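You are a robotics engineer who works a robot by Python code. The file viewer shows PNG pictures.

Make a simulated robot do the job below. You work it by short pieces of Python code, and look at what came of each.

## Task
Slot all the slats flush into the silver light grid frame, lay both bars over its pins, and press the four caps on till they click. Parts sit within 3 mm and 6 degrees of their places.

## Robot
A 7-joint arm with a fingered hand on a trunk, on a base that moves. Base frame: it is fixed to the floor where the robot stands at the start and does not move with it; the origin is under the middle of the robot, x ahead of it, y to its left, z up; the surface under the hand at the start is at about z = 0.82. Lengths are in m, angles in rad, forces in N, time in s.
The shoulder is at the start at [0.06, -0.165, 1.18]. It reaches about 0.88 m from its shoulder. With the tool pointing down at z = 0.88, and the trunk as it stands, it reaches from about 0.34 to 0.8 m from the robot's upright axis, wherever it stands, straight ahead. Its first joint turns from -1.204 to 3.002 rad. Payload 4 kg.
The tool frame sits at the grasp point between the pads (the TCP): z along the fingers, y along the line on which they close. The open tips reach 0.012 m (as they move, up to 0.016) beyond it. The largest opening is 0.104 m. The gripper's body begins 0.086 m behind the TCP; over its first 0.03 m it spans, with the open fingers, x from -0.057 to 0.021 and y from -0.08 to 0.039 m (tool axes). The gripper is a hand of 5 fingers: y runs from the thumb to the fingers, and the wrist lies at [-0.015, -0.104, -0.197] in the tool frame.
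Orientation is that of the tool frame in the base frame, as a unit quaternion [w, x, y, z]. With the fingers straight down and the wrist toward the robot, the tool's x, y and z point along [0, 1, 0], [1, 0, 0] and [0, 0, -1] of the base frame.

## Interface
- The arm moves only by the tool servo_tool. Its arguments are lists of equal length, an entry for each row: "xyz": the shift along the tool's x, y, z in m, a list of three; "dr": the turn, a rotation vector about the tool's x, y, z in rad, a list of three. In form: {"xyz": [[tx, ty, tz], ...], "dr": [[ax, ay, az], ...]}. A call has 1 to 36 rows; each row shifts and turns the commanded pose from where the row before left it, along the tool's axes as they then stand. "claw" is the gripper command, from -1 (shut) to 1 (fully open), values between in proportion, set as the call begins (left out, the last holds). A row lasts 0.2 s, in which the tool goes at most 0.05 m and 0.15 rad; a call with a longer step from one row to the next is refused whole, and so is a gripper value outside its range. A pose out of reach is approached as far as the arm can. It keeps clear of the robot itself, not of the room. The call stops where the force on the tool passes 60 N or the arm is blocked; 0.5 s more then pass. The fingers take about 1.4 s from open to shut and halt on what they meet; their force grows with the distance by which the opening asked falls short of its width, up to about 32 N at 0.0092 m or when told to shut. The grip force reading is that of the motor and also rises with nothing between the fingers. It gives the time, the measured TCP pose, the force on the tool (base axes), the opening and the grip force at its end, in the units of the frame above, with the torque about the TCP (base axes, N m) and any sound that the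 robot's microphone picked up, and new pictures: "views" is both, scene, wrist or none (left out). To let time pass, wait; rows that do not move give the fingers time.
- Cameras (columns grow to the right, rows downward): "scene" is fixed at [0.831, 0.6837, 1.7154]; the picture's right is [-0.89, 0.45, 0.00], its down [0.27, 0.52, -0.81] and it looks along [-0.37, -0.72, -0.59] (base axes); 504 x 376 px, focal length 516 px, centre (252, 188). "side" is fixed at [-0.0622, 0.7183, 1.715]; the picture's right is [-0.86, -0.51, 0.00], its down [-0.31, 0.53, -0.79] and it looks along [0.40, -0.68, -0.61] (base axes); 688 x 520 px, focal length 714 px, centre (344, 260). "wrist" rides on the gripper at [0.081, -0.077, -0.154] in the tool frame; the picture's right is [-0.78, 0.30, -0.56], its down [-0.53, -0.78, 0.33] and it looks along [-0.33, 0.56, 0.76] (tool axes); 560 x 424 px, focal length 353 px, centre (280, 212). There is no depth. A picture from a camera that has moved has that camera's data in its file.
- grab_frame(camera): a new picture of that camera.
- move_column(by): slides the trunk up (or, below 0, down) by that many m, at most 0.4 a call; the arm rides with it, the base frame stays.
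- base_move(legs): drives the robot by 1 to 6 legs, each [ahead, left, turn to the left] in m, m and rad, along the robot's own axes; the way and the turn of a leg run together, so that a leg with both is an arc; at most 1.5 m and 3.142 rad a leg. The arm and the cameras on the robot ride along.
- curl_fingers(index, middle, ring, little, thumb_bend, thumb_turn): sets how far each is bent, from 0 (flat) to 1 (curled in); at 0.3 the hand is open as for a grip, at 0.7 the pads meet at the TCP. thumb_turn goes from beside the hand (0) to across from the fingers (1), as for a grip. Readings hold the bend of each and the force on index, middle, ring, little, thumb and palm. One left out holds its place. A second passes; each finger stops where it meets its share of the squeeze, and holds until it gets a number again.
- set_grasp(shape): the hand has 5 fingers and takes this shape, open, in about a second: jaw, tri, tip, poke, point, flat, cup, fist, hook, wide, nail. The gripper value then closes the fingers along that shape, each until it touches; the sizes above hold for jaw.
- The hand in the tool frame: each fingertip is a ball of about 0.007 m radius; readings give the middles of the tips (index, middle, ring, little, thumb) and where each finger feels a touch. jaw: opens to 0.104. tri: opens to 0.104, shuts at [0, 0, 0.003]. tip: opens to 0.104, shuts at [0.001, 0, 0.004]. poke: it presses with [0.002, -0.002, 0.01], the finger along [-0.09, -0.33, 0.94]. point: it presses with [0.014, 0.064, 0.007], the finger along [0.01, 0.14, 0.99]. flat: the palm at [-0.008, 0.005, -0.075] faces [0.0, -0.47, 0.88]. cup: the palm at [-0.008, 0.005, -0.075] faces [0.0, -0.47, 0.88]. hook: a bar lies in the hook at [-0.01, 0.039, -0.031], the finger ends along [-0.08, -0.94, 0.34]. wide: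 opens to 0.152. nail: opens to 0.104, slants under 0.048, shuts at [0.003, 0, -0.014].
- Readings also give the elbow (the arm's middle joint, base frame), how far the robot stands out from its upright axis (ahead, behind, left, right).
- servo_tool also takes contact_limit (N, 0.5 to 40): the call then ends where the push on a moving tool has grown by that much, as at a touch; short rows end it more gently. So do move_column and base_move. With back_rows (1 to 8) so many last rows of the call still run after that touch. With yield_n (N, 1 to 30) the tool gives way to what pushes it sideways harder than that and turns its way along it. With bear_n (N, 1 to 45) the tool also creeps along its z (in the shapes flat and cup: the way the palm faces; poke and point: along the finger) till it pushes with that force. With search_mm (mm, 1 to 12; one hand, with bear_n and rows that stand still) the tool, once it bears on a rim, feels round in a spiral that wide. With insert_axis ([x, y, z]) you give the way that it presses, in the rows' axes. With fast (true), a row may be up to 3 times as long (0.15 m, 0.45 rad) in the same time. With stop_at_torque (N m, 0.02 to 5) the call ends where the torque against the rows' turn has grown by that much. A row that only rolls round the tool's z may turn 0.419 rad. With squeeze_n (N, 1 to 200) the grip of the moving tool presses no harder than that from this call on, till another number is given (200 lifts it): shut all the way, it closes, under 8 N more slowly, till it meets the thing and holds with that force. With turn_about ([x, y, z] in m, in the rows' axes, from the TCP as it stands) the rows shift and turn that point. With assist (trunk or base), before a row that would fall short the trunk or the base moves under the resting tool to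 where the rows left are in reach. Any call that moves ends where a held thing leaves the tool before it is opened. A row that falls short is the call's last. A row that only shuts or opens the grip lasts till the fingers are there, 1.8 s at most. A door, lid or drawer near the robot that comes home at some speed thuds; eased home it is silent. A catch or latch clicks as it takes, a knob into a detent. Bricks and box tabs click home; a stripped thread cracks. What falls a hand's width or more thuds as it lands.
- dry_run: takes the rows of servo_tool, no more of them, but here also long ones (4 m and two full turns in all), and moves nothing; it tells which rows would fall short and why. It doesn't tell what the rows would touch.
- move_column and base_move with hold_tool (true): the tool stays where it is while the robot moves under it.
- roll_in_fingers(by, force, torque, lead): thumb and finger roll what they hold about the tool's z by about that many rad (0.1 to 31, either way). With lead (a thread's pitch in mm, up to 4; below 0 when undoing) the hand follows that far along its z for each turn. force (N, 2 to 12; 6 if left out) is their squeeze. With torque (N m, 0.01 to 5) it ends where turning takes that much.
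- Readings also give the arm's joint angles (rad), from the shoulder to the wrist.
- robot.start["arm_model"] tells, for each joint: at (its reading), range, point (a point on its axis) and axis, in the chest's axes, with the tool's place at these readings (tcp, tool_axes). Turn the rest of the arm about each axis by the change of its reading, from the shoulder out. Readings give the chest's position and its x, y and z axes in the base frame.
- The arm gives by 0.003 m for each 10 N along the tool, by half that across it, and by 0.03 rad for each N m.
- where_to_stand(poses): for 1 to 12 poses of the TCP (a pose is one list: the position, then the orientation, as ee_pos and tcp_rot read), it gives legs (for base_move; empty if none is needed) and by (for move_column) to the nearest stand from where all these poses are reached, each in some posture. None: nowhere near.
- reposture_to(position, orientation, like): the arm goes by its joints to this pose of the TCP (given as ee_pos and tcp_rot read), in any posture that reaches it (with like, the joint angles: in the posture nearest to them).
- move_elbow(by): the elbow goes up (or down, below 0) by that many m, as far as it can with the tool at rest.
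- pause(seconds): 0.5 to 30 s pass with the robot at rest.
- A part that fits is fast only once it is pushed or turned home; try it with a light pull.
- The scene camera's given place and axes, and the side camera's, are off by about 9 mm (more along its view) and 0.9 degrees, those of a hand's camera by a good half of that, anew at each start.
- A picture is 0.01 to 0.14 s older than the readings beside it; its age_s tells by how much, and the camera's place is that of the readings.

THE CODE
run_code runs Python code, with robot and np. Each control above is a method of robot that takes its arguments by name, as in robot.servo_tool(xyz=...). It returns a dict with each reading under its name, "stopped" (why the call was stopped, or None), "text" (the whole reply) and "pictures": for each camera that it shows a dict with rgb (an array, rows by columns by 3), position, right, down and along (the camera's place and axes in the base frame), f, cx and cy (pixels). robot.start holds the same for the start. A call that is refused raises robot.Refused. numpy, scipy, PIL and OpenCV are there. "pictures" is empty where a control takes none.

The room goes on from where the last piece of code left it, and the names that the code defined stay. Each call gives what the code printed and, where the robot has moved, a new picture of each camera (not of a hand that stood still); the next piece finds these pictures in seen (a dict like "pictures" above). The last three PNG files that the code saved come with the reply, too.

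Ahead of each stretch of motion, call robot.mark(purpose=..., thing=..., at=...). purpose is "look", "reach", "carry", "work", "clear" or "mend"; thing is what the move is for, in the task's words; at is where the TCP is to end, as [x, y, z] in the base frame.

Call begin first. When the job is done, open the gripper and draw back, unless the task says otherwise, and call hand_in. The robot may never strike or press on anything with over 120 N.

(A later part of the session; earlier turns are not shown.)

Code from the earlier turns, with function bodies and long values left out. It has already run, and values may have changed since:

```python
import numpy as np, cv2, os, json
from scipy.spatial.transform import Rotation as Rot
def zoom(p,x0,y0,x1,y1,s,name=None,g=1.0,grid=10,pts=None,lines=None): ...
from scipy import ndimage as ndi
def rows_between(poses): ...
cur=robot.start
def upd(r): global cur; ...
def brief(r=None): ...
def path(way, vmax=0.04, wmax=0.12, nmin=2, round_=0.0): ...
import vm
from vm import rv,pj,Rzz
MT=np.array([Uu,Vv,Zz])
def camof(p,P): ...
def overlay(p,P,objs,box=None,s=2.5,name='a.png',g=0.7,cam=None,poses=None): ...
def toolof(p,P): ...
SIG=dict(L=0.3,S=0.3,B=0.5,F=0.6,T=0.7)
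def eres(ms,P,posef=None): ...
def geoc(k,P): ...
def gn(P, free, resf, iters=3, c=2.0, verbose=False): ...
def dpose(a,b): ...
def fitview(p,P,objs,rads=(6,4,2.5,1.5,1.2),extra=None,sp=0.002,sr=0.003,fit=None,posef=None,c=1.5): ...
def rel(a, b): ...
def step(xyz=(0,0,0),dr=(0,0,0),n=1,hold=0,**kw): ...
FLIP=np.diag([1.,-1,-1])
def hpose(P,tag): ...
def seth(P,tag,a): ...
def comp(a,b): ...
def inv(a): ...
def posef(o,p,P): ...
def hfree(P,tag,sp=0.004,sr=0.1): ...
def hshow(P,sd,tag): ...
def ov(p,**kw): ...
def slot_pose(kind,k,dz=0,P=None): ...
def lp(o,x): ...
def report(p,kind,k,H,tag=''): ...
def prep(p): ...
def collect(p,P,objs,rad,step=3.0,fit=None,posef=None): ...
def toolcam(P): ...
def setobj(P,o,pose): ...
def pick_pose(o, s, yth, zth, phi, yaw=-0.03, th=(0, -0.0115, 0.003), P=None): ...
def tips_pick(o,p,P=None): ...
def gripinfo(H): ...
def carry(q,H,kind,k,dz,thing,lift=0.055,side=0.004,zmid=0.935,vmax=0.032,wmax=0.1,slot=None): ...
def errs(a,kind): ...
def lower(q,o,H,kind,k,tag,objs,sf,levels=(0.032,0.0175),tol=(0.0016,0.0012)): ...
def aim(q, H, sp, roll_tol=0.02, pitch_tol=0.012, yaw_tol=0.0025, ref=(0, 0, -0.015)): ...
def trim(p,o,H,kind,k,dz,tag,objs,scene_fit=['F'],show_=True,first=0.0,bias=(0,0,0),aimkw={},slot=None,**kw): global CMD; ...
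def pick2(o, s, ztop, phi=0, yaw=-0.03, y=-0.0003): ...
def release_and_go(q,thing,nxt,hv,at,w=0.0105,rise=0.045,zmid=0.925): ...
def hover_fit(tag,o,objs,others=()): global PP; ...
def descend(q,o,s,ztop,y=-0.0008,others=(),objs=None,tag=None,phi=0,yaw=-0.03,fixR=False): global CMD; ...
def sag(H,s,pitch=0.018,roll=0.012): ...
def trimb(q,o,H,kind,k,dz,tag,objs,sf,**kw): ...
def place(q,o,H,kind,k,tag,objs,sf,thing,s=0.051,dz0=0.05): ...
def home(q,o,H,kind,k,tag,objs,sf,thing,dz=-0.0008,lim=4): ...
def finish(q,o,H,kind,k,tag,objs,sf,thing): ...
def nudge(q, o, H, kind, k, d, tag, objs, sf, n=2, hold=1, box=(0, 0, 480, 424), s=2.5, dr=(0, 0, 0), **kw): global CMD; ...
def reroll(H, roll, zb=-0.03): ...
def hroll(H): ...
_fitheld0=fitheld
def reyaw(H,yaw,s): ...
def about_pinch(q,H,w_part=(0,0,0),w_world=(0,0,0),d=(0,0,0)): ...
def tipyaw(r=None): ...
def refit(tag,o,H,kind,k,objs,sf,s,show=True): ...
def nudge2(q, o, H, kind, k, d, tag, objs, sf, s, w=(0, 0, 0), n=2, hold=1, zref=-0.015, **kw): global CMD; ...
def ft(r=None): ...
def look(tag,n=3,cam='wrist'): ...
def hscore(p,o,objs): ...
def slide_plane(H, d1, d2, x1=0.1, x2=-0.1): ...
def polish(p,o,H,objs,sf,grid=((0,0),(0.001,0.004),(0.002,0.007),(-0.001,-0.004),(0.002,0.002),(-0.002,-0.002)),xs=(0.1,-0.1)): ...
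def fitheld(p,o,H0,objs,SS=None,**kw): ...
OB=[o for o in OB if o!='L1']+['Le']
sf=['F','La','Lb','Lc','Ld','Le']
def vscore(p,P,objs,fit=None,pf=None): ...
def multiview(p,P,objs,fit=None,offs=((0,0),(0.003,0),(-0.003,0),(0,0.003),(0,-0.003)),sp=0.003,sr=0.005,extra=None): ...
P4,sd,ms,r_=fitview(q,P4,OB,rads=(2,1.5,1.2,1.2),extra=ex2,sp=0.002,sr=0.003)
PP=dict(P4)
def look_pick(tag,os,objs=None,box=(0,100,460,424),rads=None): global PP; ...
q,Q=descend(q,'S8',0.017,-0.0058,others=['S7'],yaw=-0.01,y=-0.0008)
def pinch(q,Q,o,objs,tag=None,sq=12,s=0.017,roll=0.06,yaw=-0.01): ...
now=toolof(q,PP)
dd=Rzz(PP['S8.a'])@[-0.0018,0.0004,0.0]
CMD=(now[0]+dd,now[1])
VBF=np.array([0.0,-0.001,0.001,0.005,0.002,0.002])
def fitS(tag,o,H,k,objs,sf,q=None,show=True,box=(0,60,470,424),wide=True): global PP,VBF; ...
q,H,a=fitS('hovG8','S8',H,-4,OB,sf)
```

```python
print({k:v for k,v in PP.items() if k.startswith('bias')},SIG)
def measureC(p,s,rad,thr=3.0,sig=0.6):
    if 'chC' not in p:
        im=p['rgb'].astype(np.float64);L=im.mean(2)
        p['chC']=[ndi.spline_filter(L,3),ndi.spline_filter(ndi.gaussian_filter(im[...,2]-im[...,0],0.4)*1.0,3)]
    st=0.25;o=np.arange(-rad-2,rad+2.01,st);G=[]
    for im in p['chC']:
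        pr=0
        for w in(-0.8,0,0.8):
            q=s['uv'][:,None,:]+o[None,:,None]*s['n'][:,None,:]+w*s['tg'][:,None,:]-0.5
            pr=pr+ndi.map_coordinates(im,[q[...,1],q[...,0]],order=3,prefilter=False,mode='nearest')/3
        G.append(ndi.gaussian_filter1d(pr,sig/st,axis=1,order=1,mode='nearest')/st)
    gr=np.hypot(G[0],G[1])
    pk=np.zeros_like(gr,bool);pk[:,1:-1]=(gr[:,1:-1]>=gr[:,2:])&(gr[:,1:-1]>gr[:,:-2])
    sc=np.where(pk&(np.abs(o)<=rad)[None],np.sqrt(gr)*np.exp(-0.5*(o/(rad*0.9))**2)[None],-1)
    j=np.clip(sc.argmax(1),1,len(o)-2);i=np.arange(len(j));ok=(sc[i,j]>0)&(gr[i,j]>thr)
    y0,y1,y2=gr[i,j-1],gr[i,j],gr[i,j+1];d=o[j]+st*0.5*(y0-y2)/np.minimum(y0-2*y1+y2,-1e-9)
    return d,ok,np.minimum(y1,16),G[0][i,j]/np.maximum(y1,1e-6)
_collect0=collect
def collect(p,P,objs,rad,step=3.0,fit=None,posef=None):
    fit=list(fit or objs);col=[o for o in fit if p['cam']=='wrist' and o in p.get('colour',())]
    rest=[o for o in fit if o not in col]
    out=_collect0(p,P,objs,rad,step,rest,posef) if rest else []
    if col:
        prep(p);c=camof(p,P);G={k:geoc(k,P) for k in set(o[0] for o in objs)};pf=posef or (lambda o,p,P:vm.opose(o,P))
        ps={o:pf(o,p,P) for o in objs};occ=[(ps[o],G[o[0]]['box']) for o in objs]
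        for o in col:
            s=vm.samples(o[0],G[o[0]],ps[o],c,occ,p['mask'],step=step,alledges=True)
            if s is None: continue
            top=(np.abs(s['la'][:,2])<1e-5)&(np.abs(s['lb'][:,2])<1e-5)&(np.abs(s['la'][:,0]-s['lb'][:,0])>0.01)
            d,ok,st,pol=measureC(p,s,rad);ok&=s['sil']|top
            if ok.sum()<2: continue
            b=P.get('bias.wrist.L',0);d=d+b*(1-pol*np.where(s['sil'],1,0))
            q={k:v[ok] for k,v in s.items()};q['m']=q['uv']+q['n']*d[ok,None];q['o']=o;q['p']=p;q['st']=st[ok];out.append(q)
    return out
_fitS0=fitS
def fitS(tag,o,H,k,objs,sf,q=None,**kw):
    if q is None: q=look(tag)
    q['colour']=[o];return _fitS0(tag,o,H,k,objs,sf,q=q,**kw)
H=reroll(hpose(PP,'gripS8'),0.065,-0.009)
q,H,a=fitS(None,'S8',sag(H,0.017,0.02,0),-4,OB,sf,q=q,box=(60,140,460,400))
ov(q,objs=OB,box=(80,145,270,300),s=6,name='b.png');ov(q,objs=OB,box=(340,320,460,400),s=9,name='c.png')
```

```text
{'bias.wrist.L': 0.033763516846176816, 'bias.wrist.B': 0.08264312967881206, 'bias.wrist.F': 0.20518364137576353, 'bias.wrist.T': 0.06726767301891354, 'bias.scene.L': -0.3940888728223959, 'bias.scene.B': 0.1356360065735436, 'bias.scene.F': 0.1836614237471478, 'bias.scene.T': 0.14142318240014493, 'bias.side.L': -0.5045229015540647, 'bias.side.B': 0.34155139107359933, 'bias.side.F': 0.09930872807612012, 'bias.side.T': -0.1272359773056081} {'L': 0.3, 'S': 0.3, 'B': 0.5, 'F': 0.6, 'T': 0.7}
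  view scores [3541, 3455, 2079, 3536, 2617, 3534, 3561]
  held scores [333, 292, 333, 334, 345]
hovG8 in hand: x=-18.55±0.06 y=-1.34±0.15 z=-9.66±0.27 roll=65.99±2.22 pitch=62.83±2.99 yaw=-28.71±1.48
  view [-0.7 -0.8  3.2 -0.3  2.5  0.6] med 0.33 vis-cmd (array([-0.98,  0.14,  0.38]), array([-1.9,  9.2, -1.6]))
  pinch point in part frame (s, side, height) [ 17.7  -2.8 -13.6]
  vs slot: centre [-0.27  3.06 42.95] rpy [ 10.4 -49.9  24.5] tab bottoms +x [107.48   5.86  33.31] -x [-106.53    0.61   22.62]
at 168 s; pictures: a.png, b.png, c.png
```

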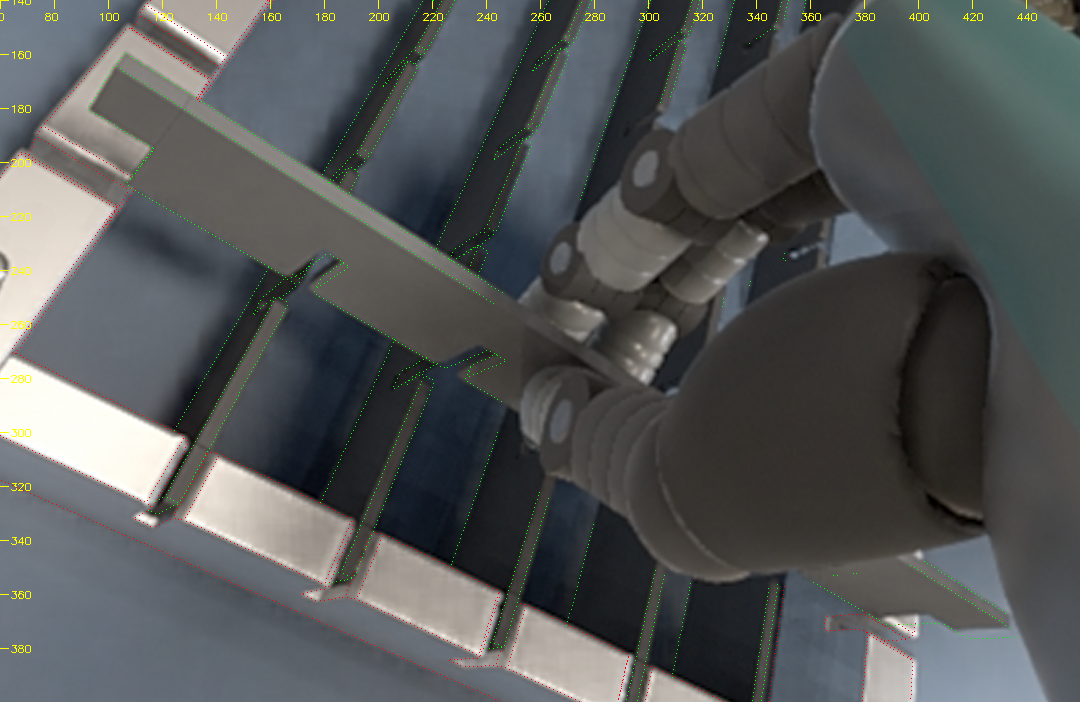

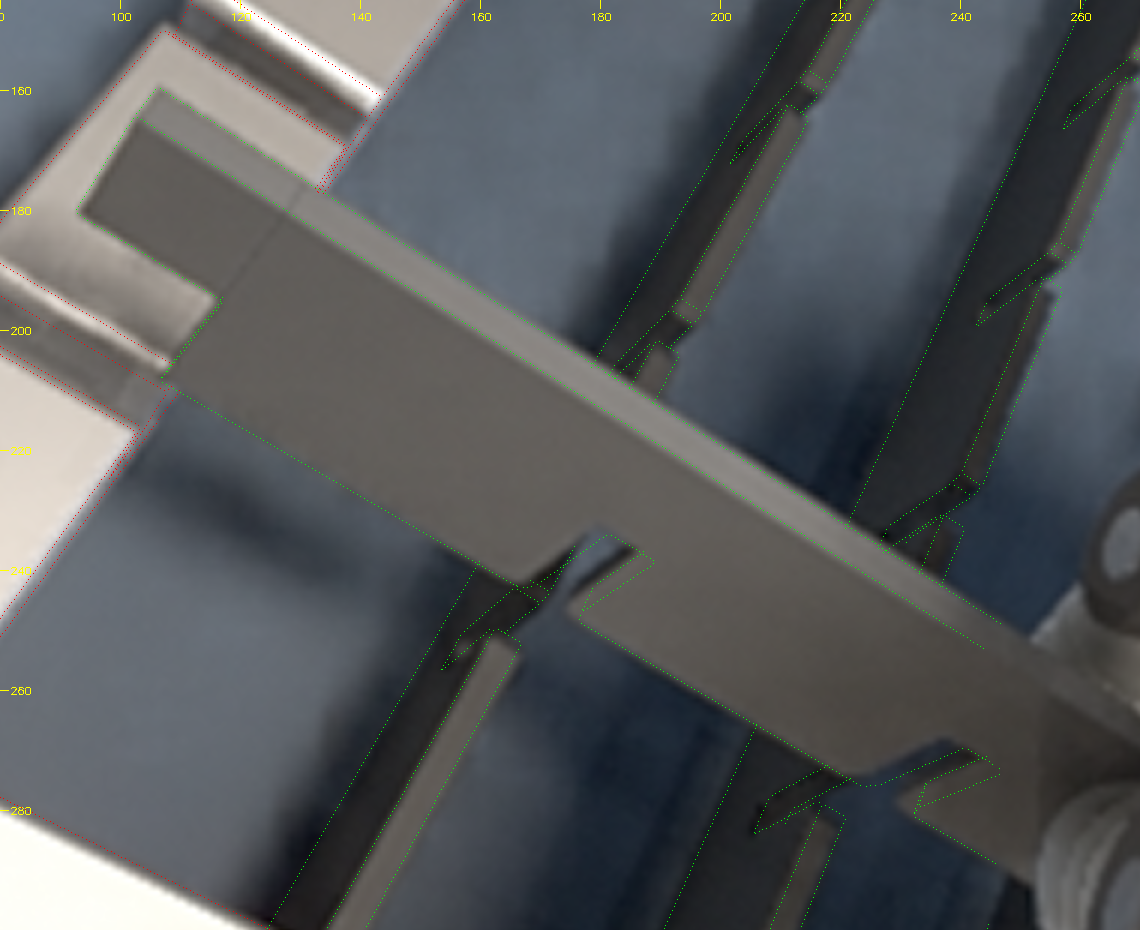

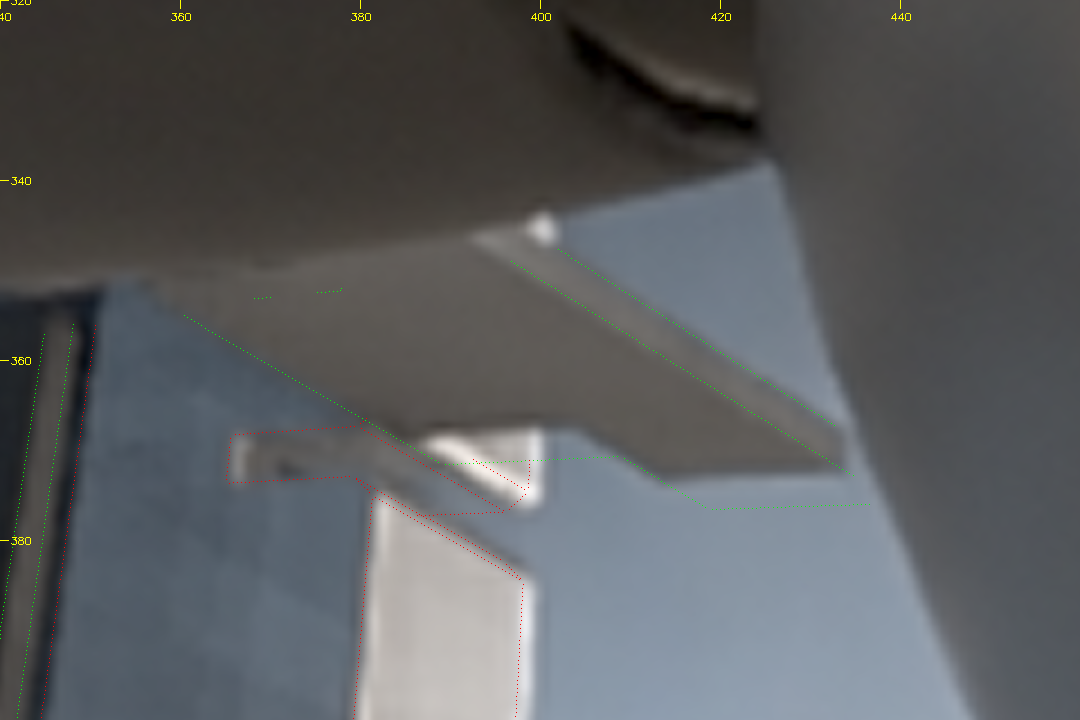

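```python
def pinchpt(H): a=inv(H);return a[0]+a[1]@[0,0,0.003]
def crossw(m):
    d=m['lb']-m['la'];return np.abs(d[:,0])<0.7*np.linalg.norm(d,axis=1)
def heldfit(q,o,H,objs,g0,starts=None,sg=(0.0005,0.0005,0.0005),quiet=False):
    global PP
    tag=q['tag'];res=[]
    e=Rot.from_matrix(H[1]@FLIP.T).as_euler('xyz')
    for dp,dy in starts or ((0,0),(0.02,-0.008),(-0.02,0.008),(0.04,-0.016),(0,0.015),(0,-0.015),(0.02,0.01),(0.02,-0.025)):
        R=Rot.from_euler('xyz',[e[0],e[1]+dp,e[2]+dy]).as_matrix()@FLIP;H0=(np.array([0,0,0.003])-R@g0,R)
        seth(PP,tag,H0);fr=hfree(PP,tag,0.003,0.05);P2=PP
        for rad in (3,2.5,2,1.5,1.2):
            ms=collect(q,P2,objs,rad,fit=[o],step=1.5,posef=posef)
            w=np.concatenate([np.where(crossw(m),0.7,0.3) for m in ms])
            def rf(P):
                a=eres(ms,P,posef)*w;return np.r_[a,(pinchpt(hpose(P,tag))-g0)/sg],len(a)
            P2,sd,r=gn(P2,fr,rf,1,c=1.2*max(1,rad/2))
        ms=collect(q,P2,objs,1.2,fit=[o],step=1.5,posef=posef);r=eres(ms,P2,posef);cw=np.concatenate([crossw(m) for m in ms]);st=np.concatenate([m['st'] for m in ms])
        sc=np.exp(-0.5*(r/1.0)**2)*np.sqrt(st)
        res.append((sc[cw].sum()*3+sc[~cw].sum(),P2,sd,sc[cw].sum()))
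    _,PP,sd,_=max(res,key=lambda r:r[0])
    if not quiet: print('  held scores',[(round(r[0]),round(Rot.from_matrix(hpose(r[1],tag)[1]@FLIP.T).as_euler('xyz')[1]*1000)) for r in res]);hshow(PP,sd,tag)
    return hpose(PP,tag)
G0=pinchpt(hpose(PP,'gripS8'));print(G0)
H=heldfit(q,'S8',sag(reroll(hpose(PP,'gripS8'),0.065,-0.009),0.017,0.01,0),OB,G0);gripinfo(H);a=report(q,'S',-4,H)
ov(q,objs=OB,box=(80,145,270,300),s=6,name='b.png');ov(q,objs=OB,box=(340,320,460,400),s=9,name='c.png')
ms=collect(q,PP,OB,2,fit=sf,posef=posef)
L=[]
for m in ms:
    r=eres([m],PP,posef)*SIG[m['o'][0]]
    for uv,n,x in zip(m['uv'],m['n'],r): L.append((np.array([uv,uv-n*x*10]),(255,0,0) if m['o']=='F' else (0,255,0)))
zoom(q,0,0,480,424,2.7,'a.png',lines=L,grid=20);
```

```text
[ 0.01799307 -0.00012061 -0.00920782]
  held scores [(1386, 61), (1388, 61), (1385, 61), (1388, 61), (1082, 46), (1388, 61), (948, 57), (1388, 61)]
hovG8 in hand: x=-18.13±0.04 y=0.80±0.08 z=-5.61±0.15 roll=82.82±2.41 pitch=61.43±1.53 yaw=-27.88±0.67
  pinch point in part frame (s, side, height) [17.6 -0.5 -9.7]
  vs slot: centre [ 0.08  0.7  39.02] rpy [ 27.2 -48.5  23.6] tab bottoms +x [107.81   3.66  29.25] -x [-106.21   -1.4    18.85]
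at 168 s; pictures: b.png, c.png, a.png
```

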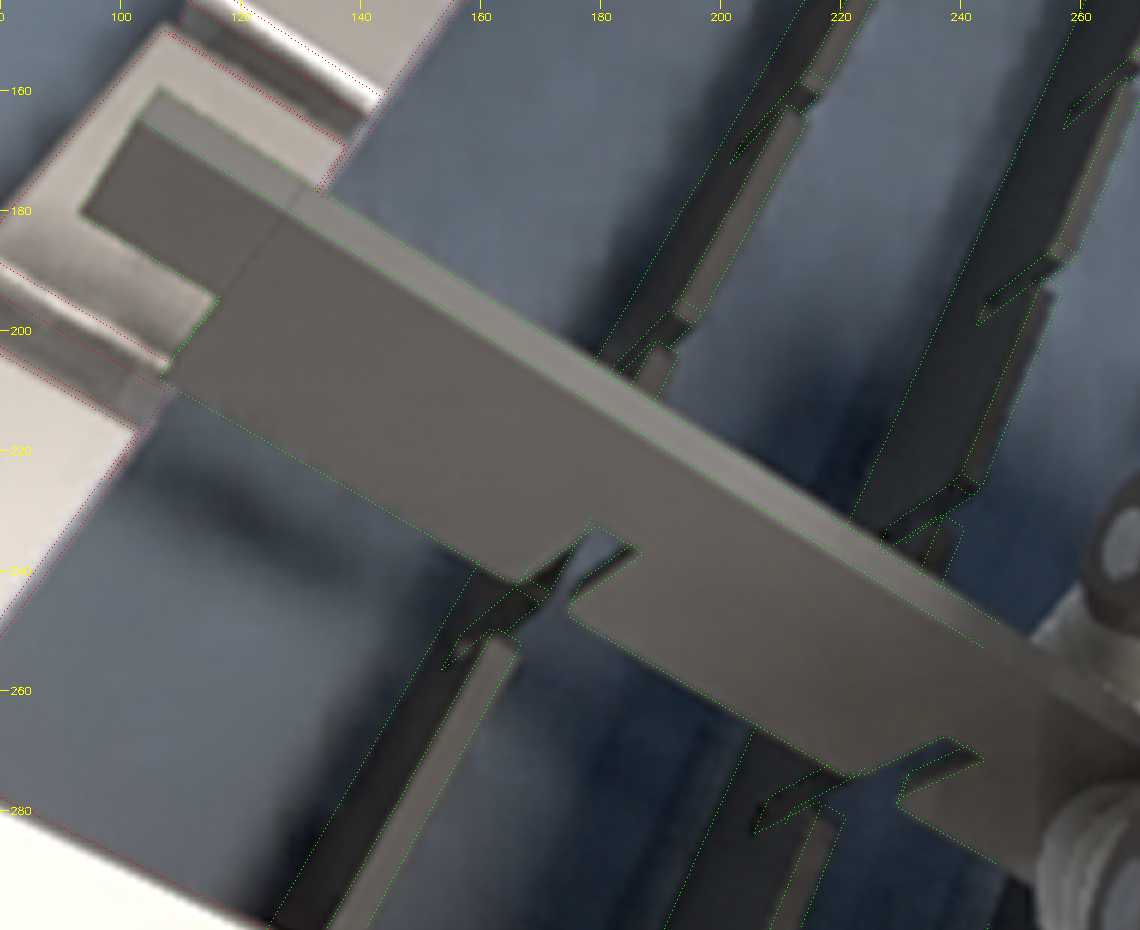

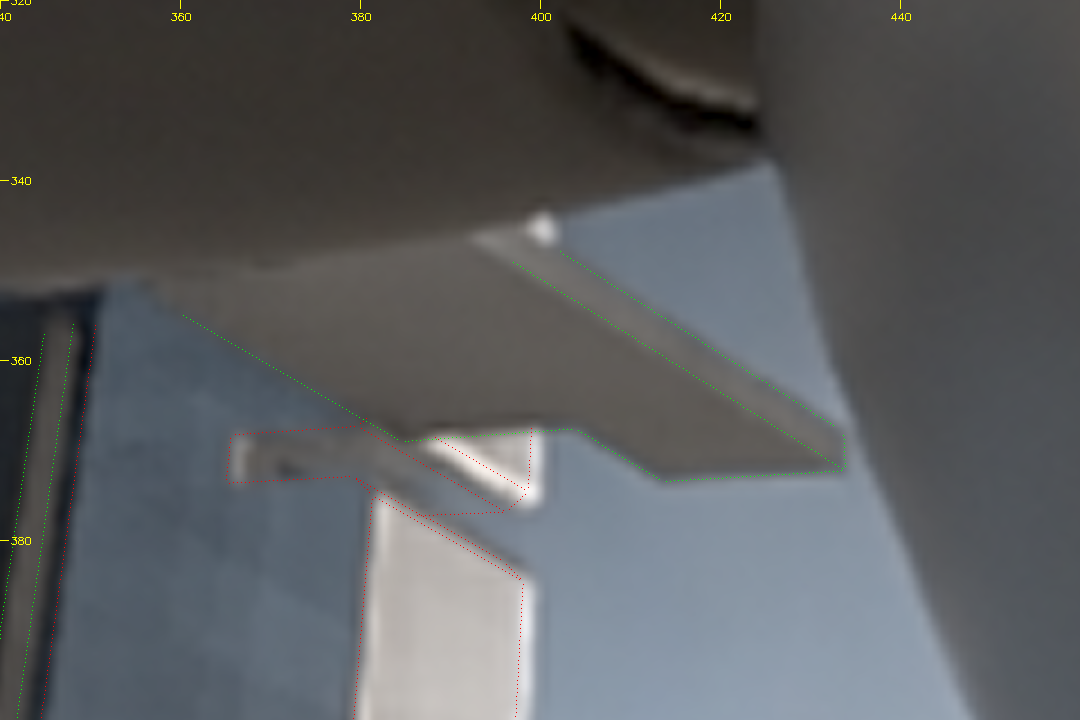

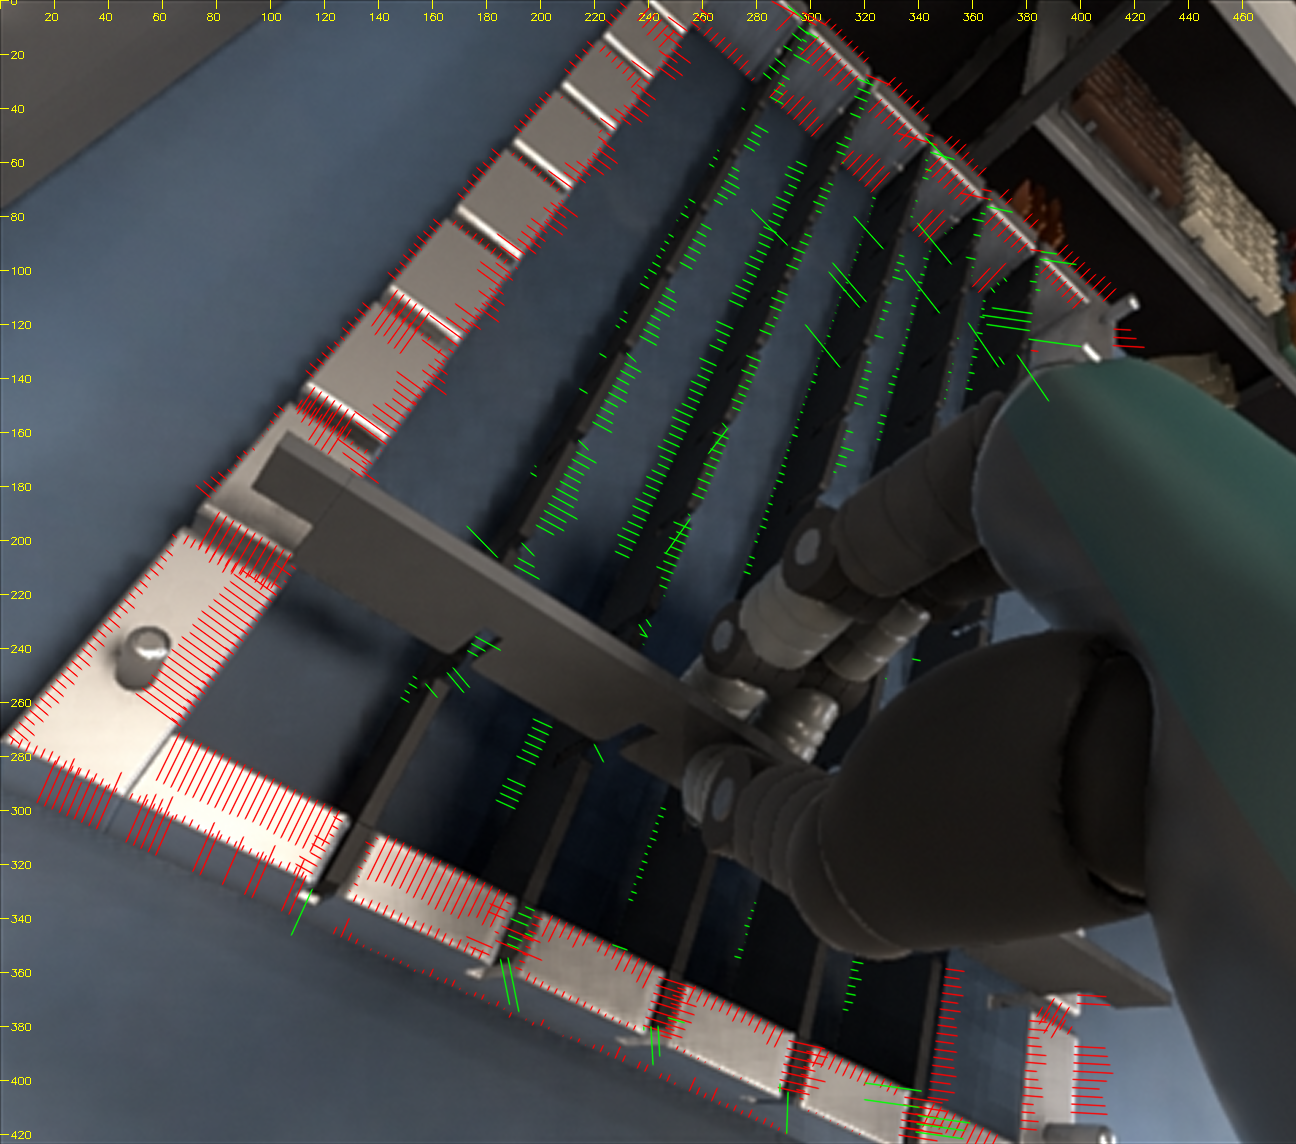

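```python
def viewS(q,o,H,objs,sf,wide=True):
    global PP,VBF
    tag=q['tag'];q['held']=o;q['htag']=tag;q['colour']=[o];seth(PP,tag,H);q['SS']=None;res=[]
    offs=((0,0,0),(0.0025,0,0),(-0.0025,0,0),(0,0.0025,0),(0,-0.0025,0),(0,0,0.0025),(0,0,-0.0025)) if wide else ((0,0,0),(0.0015,0,0),(-0.0015,0,0),(0,0.0015,0),(0,-0.0015,0))
    for d in offs:
        P2=dict(PP)
        for j in range(6): P2[f"{tag}.{j}"]=VBF[j]+(d[j] if j<3 else 0)
        P2,sd,ms,r_=fitview(q,P2,objs,rads=(3,2.5,2,1.5,1.2),sp=0.003,sr=0.005,fit=sf,posef=posef);res.append((vscore(q,P2,objs,sf,posef),P2,np.median(np.abs(r_)),sd))
    b=max(res,key=lambda r:r[0]);PP=b[1];v=np.array([PP[f'{tag}.{j}'] for j in range(6)]);VBF=0.5*VBF+0.5*v
    print('  view scores',[round(r[0]) for r in res],np.round(v*1000,1),'sd u %.2f'%(b[3][tag+'.0']*1000),'med %.2f'%b[2],'vis-cmd',dpose(toolof(q,PP),CMD))
FEW=((0,0),(0.02,-0.008),(-0.02,0.008),(0,0.012),(0,-0.012))
def fitS(tag,o,H,k,objs,sf,q=None,show=True,box=(40,120,460,424),wide=True,starts=None):
    if q is None: q=look(tag)
    viewS(q,o,H,objs,sf,wide);H=heldfit(q,o,H,objs,G0,starts=starts);a=report(q,'S',k,H)
    if show: ov(q,objs=objs,box=box,s=3,name='a.png')
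    return q,H,a
def goS(q,o,H,k,dz,tag,objs,sf,first=False,vmax=0.006,hold=1,gain=1.0,**kw):
    global CMD
    now,tg=aim(q,H,slot_pose('S',k,dz),roll_tol=0.02,pitch_tol=0.01,yaw_tol=0.004)
    if first:
        w1=(np.r_[tg[0][:2],now[0][2]],tg[1]);ps=[now,w1]+path([w1,tg],vmax,0.12)[1:]
    else: ps=path([now,tg],vmax,0.04)
    xyz,dr=rows_between(ps);xyz+=[[0.,0.,0.]]*hold;dr+=[[0.,0.,0.]]*hold
    upd(robot.servo_tool(xyz=xyz,dr=dr,**kw));CMD=tg;brief();ft()
    q2,H,a=fitS(tag,o,H,k,objs,sf,wide=False,starts=FEW)
    print('  asked',dpose(tg,now),'got',dpose(toolof(q2,PP),now));return q2,H,a
q,H,a=goS(q,'S8',H,-4,0.033,'lowG8',OB,sf)
```

```text
t 168.7 uvz [0.3726 0.6522 0.8797] yaw -91.95 F [0.0, -0.9, -0.2] Tq [0.01, 0.0, -0.03] w 0.0004 gf 11.9 stop None {}
168.7 11.9 [5.6, 4.7] 10.3 [[9.2, 5.7, 3.6], [-7.7, 4.6, 3.1], [0.4, -6.7, 2.7]] [[8.9, 1.3, 4.1], [-8.4, 0.8, 3.5], [0.2, -1.3, 3.3]]
  view scores [3600, 3594, 3588, 3593, 2538] [-0.8 -0.   3.2  1.5  1.6  0.7] sd u 0.08 med 0.35 vis-cmd (array([-1.11,  2.21,  0.18]), array([ 1.9,  3. , -0.9]))
  held scores [(1359, 62), (1359, 62), (1359, 62), (1359, 62), (1359, 62)]
lowG8 in hand: x=-18.16±0.04 y=0.82±0.08 z=-5.59±0.15 roll=83.87±2.40 pitch=62.17±1.55 yaw=-28.24±0.68
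  vs slot: centre [ 2.16  1.11 33.14] rpy [ 4.  -2.6 -0.5] tab bottoms +x [109.37   1.12  18.42] -x [-104.97    1.22   17.86]
  asked (array([ 1.32, -0.39, -6.89]), array([-48.4, -27.4, -24.4])) got (array([ 0.21,  1.82, -6.7 ]), array([-46.5, -24.4, -25.2]))
at 169 s; pictures: scene, wrist, side, a.png
```

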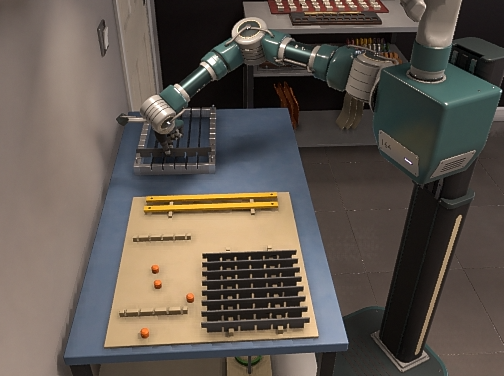

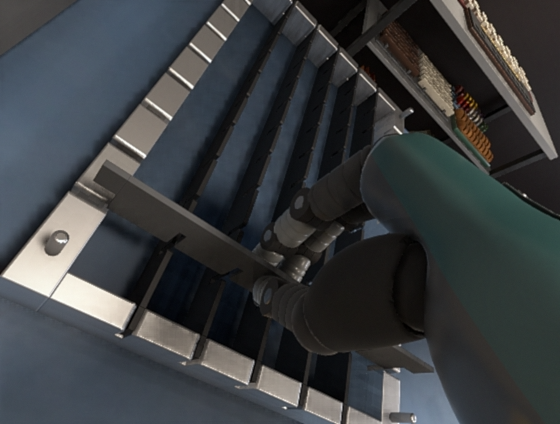

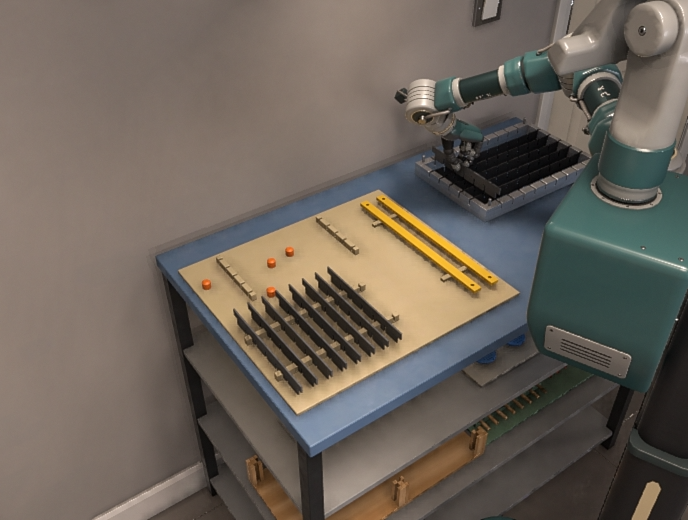

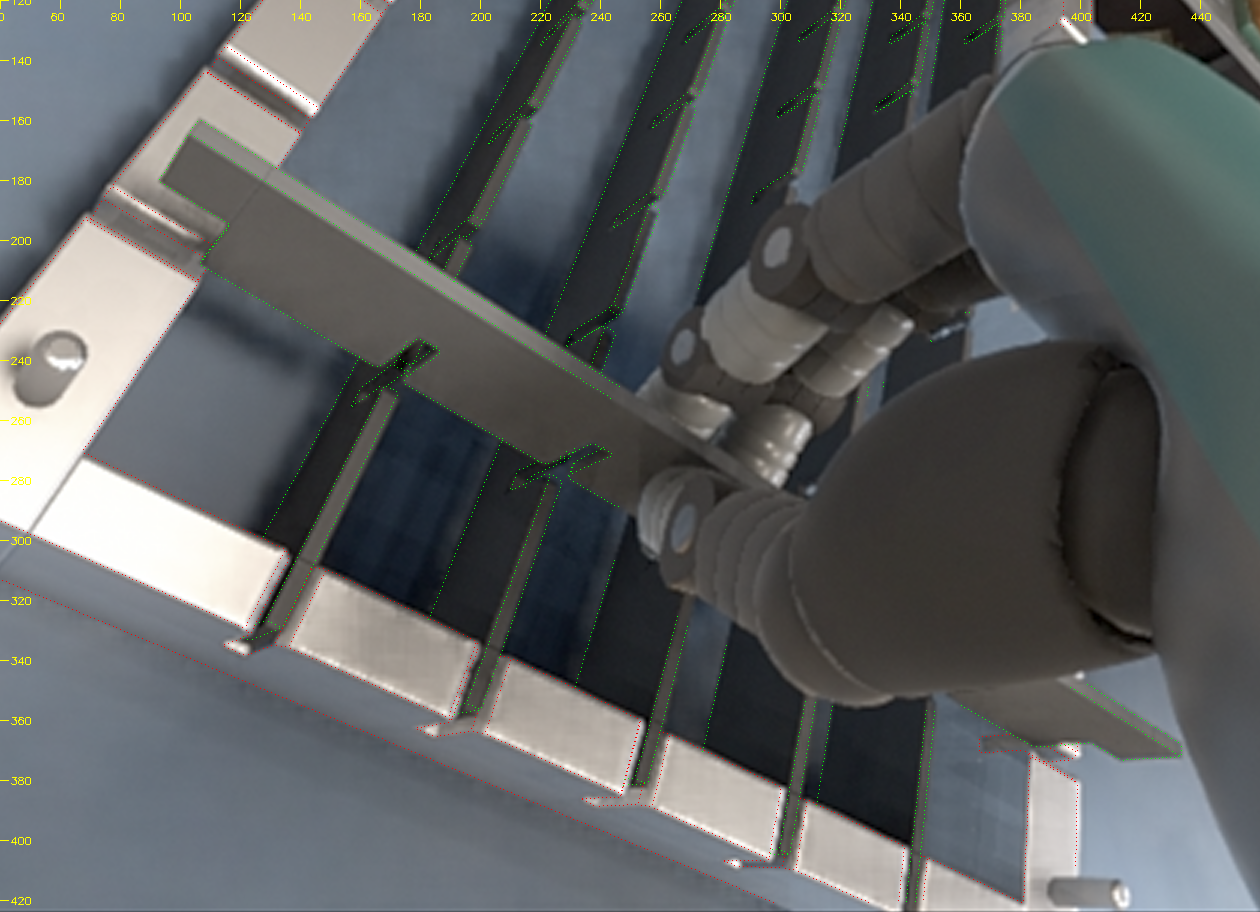

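```python
q,H,a=goS(q,'S8',H,-4,0.020,'mouthG8',OB,sf,first=True,vmax=0.005,contact_limit=3.5)
```

```text
t 170.3 uvz [0.373  0.6494 0.8673] yaw -91.95 F [3.2, -0.5, -0.4] Tq [0.0, 0.03, -0.03] w 0.0002 gf 11.4 stop None {}
170.3 11.4 [5.1, 4.9] 10.0 [[9.2, 5.2, 4.4], [-7.7, 4.6, 3.1], [0.4, -6.7, 2.7]] [[9.2, 1.7, 4.2], [-8.1, 1.0, 3.0], [0.4, -2.1, 2.6]]
  view scores [3444, 3407, 3433, 3411, 2441] [-0.7  0.1  2.6  2.1  2.9  0.4] sd u 0.08 med 0.34 vis-cmd (array([-0.7 , -0.02,  0.22]), array([1.2, 0.6, 1. ]))
  held scores [(486, 54), (482, 55), (477, 53), (482, 55), (486, 54)]
mouthG8 in hand: x=-17.59±0.05 y=1.08±0.11 z=-5.70±0.20 roll=135.42±3.47 pitch=53.98±2.08 yaw=-33.70±0.85
  vs slot: centre [ 0.5   0.35 20.29] rpy [56.5  4.8  5.3] tab bottoms +x [107.59   1.76   4.79] -x [-106.74    0.62    5.83]
  asked (array([  1.18,  -2.19, -13.14]), array([-0.,  0.,  0.])) got (array([  0.48,  -2.21, -12.92]), array([1.2, 0.6, 1. ]))
at 170 s; pictures: scene, wrist, side, a.png
```

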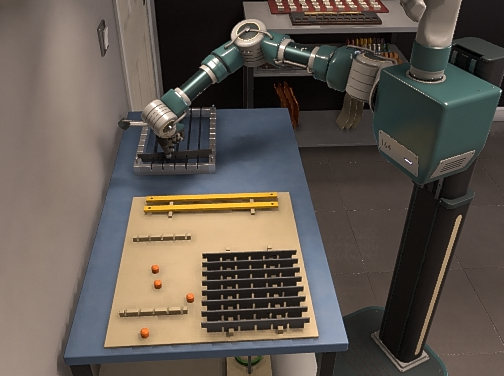

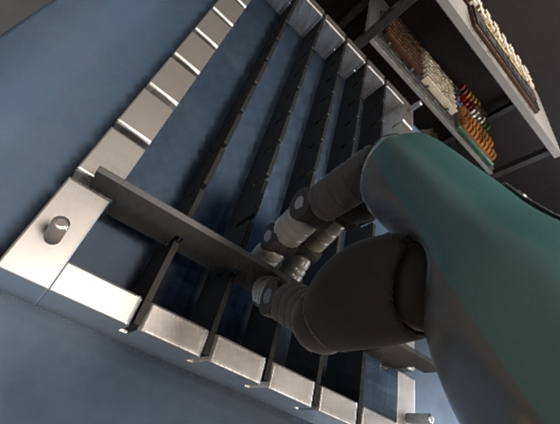

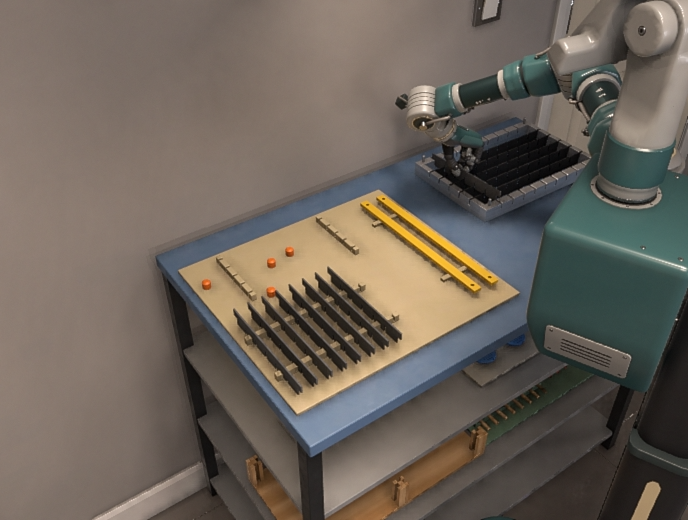

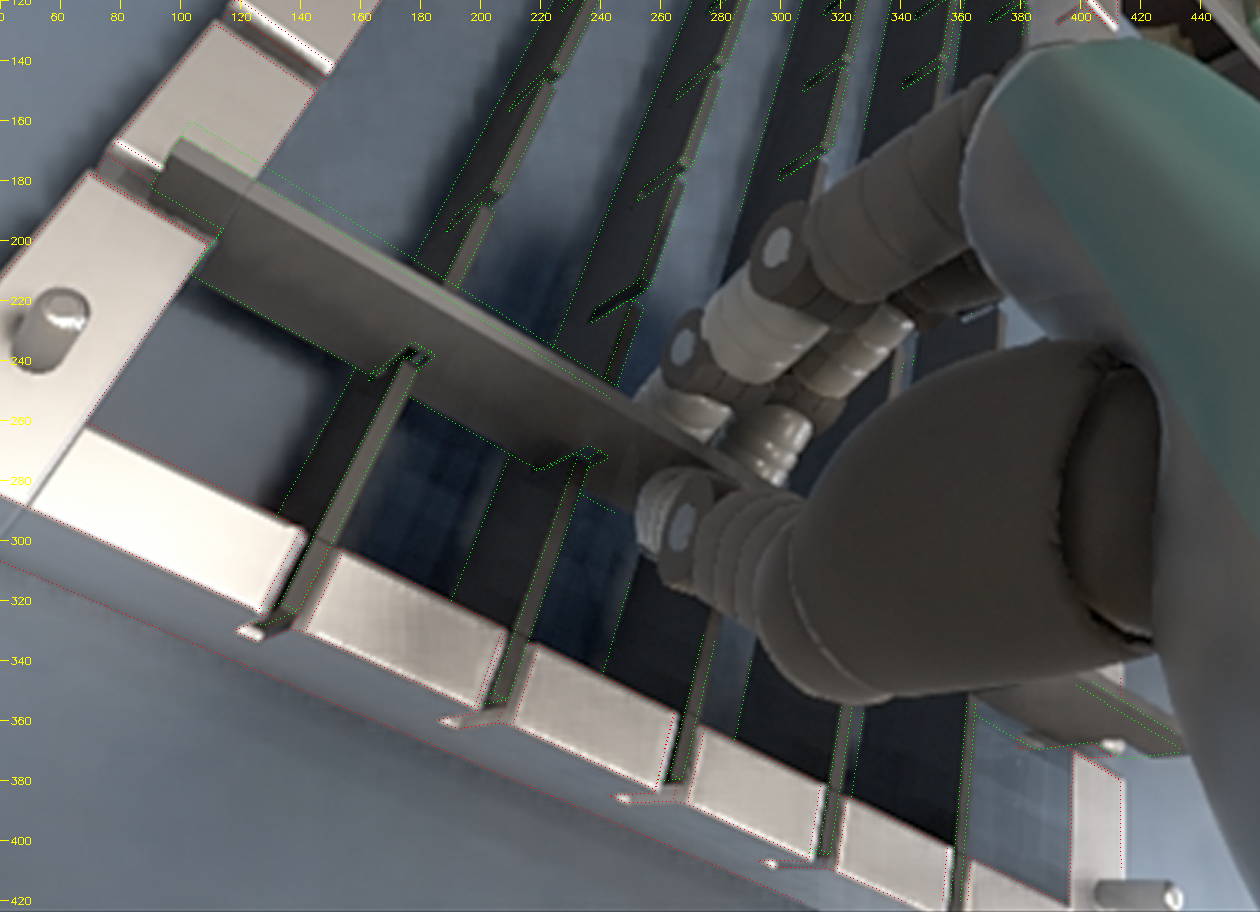

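```python
Hp=hpose(PP,'lowG8')
ST=[(dp,dy) for dp in (-0.06,-0.04,-0.02,0) for dy in (-0.02,0,0.02)]
H=heldfit(q,'S8',Hp,OB,G0,starts=ST);gripinfo(H);a=report(q,'S',-4,H)
ov(q,objs=OB,box=(70,145,270,300),s=6,name='b.png');ov(q,objs=OB,box=(340,320,460,400),s=9,name='c.png');zoom(q,70,145,270,300,6,'a.png',g=0.7);
```

```text
held scores [(1020, 0), (1020, 0), (495, 46), (1020, 0), (1020, 0), (486, 47), (1021, 0), (484, 54), (459, 48), (899, 19), (486, 54), (206, 84)]
mouthG8 in hand: x=-17.18±0.05 y=0.66±0.10 z=-6.67±0.18 roll=76.07±2.55 pitch=0.07±2.03 yaw=-33.22±0.82
  pinch point in part frame (s, side, height) [17.2 -0.7 -9.6]
  vs slot: centre [ 0.97  0.83 21.2 ] rpy [-3.  58.5  0.6] tab bottoms +x [ 1.0708e+02  8.5000e-01 -5.0000e-02] -x [-106.89    0.72   12.5 ]
at 170 s; pictures: b.png, c.png, a.png
```

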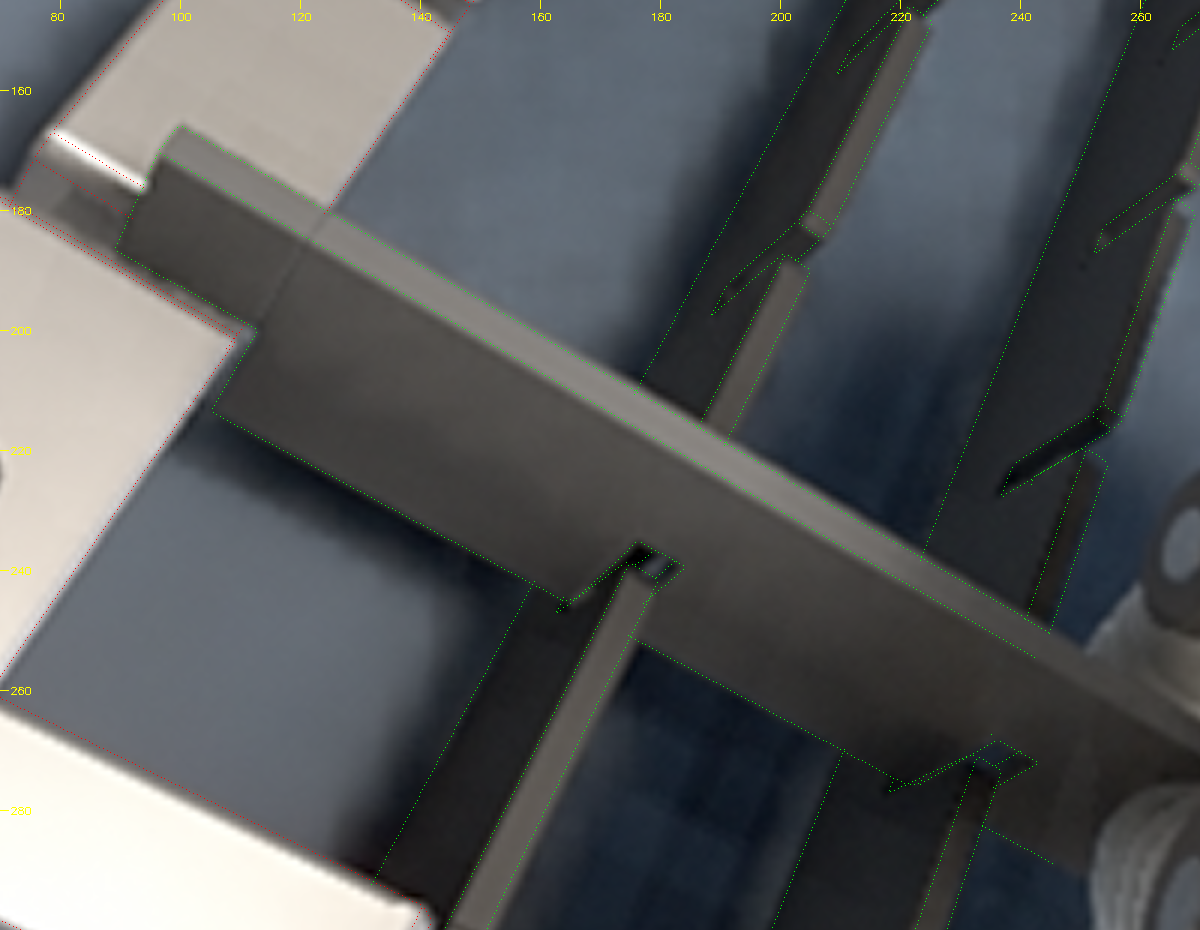

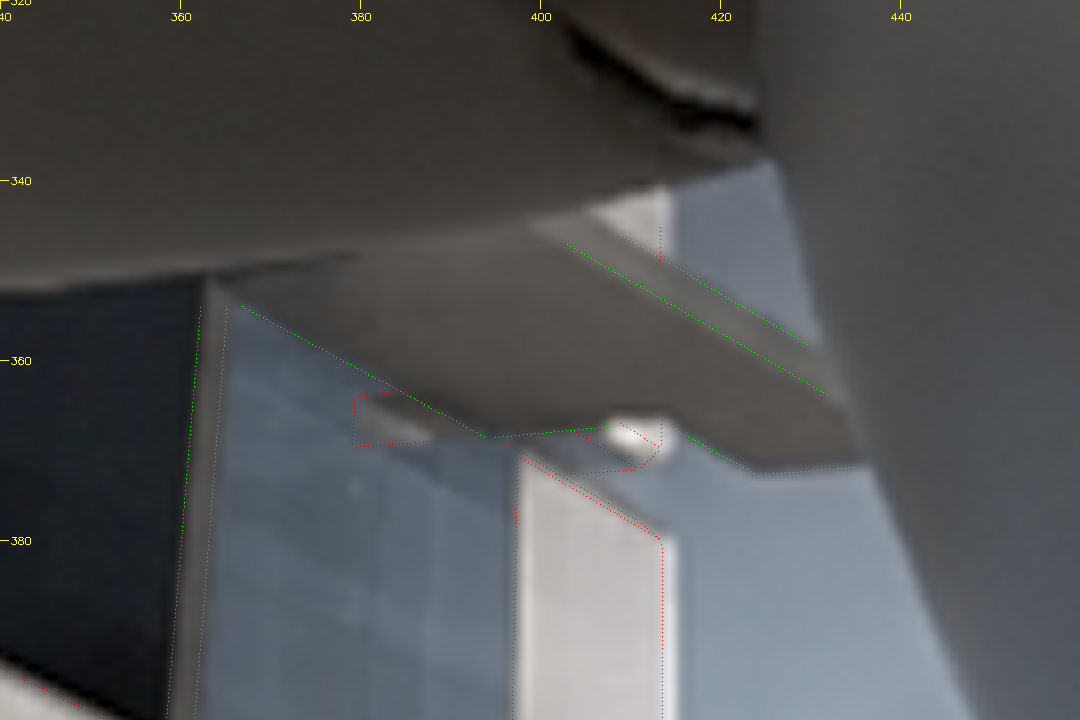

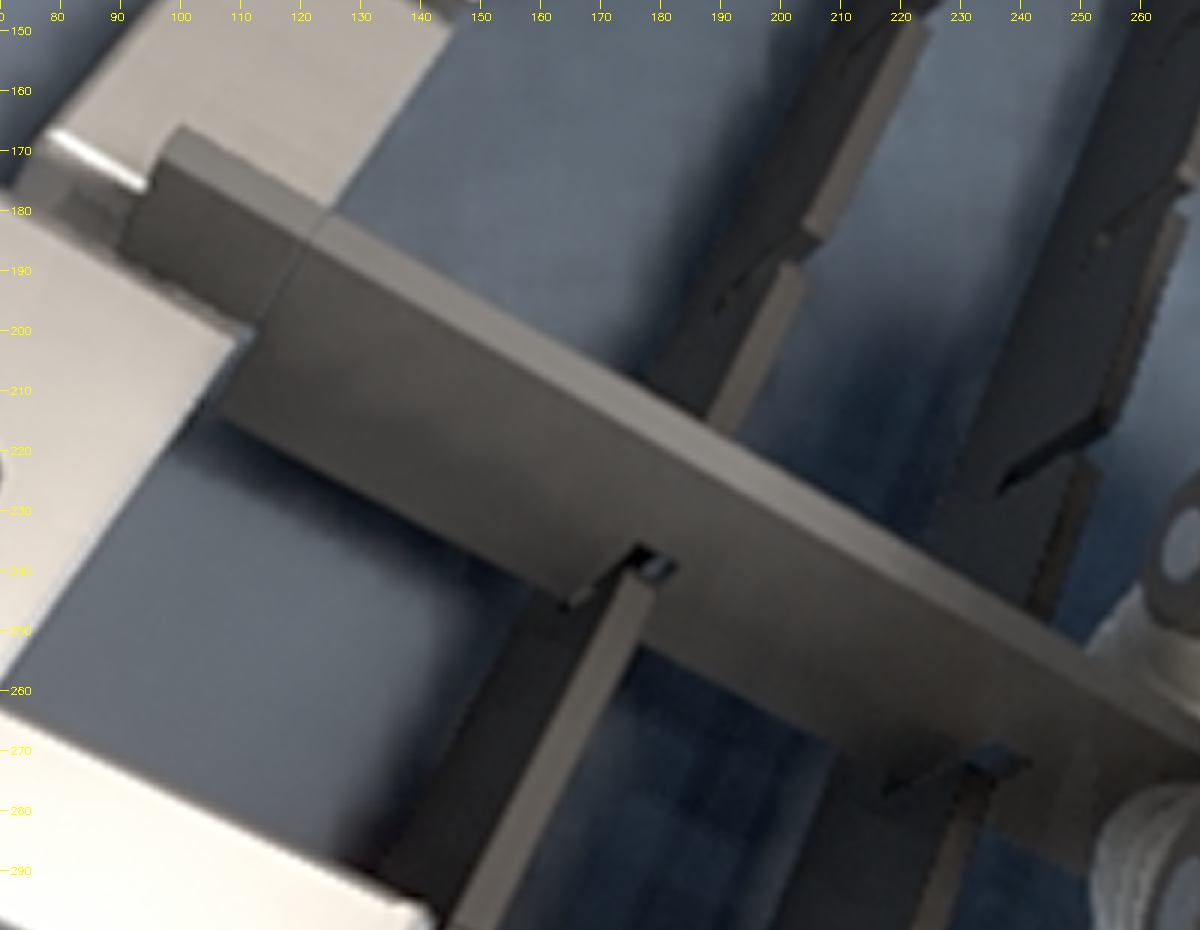

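```python
ST=[(dp,dy) for dp in (-0.045,-0.02,0,0.02,0.045) for dy in (-0.012,0.006)]
def goS(q,o,H,k,dz,tag,objs,sf,first=False,vmax=0.006,hold=1,bias=(0,0,0),wmax=0.04,**kw):
    global CMD
    now,tg=aim(q,H,comp(slot_pose('S',k,dz),(np.array(bias,float),np.eye(3))),roll_tol=0.02,pitch_tol=0.01,yaw_tol=0.004)
    if first:
        w1=(np.r_[tg[0][:2],now[0][2]],tg[1]);ps=[now,w1]+path([w1,tg],vmax,0.12)[1:]
    else: ps=path([now,tg],vmax,wmax)
    xyz,dr=rows_between(ps);xyz+=[[0.,0.,0.]]*hold;dr+=[[0.,0.,0.]]*hold
    upd(robot.servo_tool(xyz=xyz,dr=dr,**kw));CMD=tg;brief();ft();F=MT@np.array(cur['force']);print('  F uvz',np.round(F,1))
    q2,H,a=fitS(tag,o,H,k,objs,sf,wide=False,starts=ST)
    print('  asked',dpose(tg,now),'got',dpose(toolof(q2,PP),now));return q2,H,a
q,H,a=goS(q,'S8',H,-4,0.019,'mouthG8b',OB,sf,bias=(0.0007,0,0),wmax=0.025)
```

```text
t 171.8 uvz [0.3747 0.65   0.8659] yaw -92.19 F [-1.8, 0.7, -0.1] Tq [0.01, 0.03, -0.02] w 0.0001 gf 11.7 stop None {}
171.8 11.7 [5.3, 4.7] 10.1 [[9.2, 5.2, 4.4], [-7.7, 4.6, 3.1], [0.4, -6.7, 2.7]] [[9.1, 1.0, 4.4], [-7.8, 0.4, 3.0], [0.3, -2.1, 2.9]]
  F uvz [ 0.1 -1.9 -0.1]
  view scores [3825, 3803, 3821, 3816, 2547] [-0.8  0.1  2.4  1.3  2.9 -0.8] sd u 0.07 med 0.30 vis-cmd (array([ 1.25, -0.04,  0.33]), array([-4.2, -1.6, -1.2]))
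  held scores [(311, 19), (334, -66), (368, -5), (375, -35), (343, -5), (1165, 33), (381, 15), (1233, 35), (852, 56), (1234, 35)]
mouthG8b in hand: x=-18.11±0.04 y=0.34±0.08 z=-6.06±0.16 roll=85.50±2.53 pitch=34.95±1.70 yaw=-18.64±0.72
  vs slot: centre [-0.22 -0.87 18.76] rpy [  4.7 -31.7 -12.4] tab bottoms +x [107.36  -2.13   7.17] -x [-106.85    0.52    0.37]
  asked (array([ 0.79,  0.14, -1.2 ]), array([58.5, -0.5,  0.1])) got (array([ 2.04,  0.1 , -0.88]), array([54.3, -2.1, -1.1]))
at 172 s; pictures: scene, wrist, side, a.png
```

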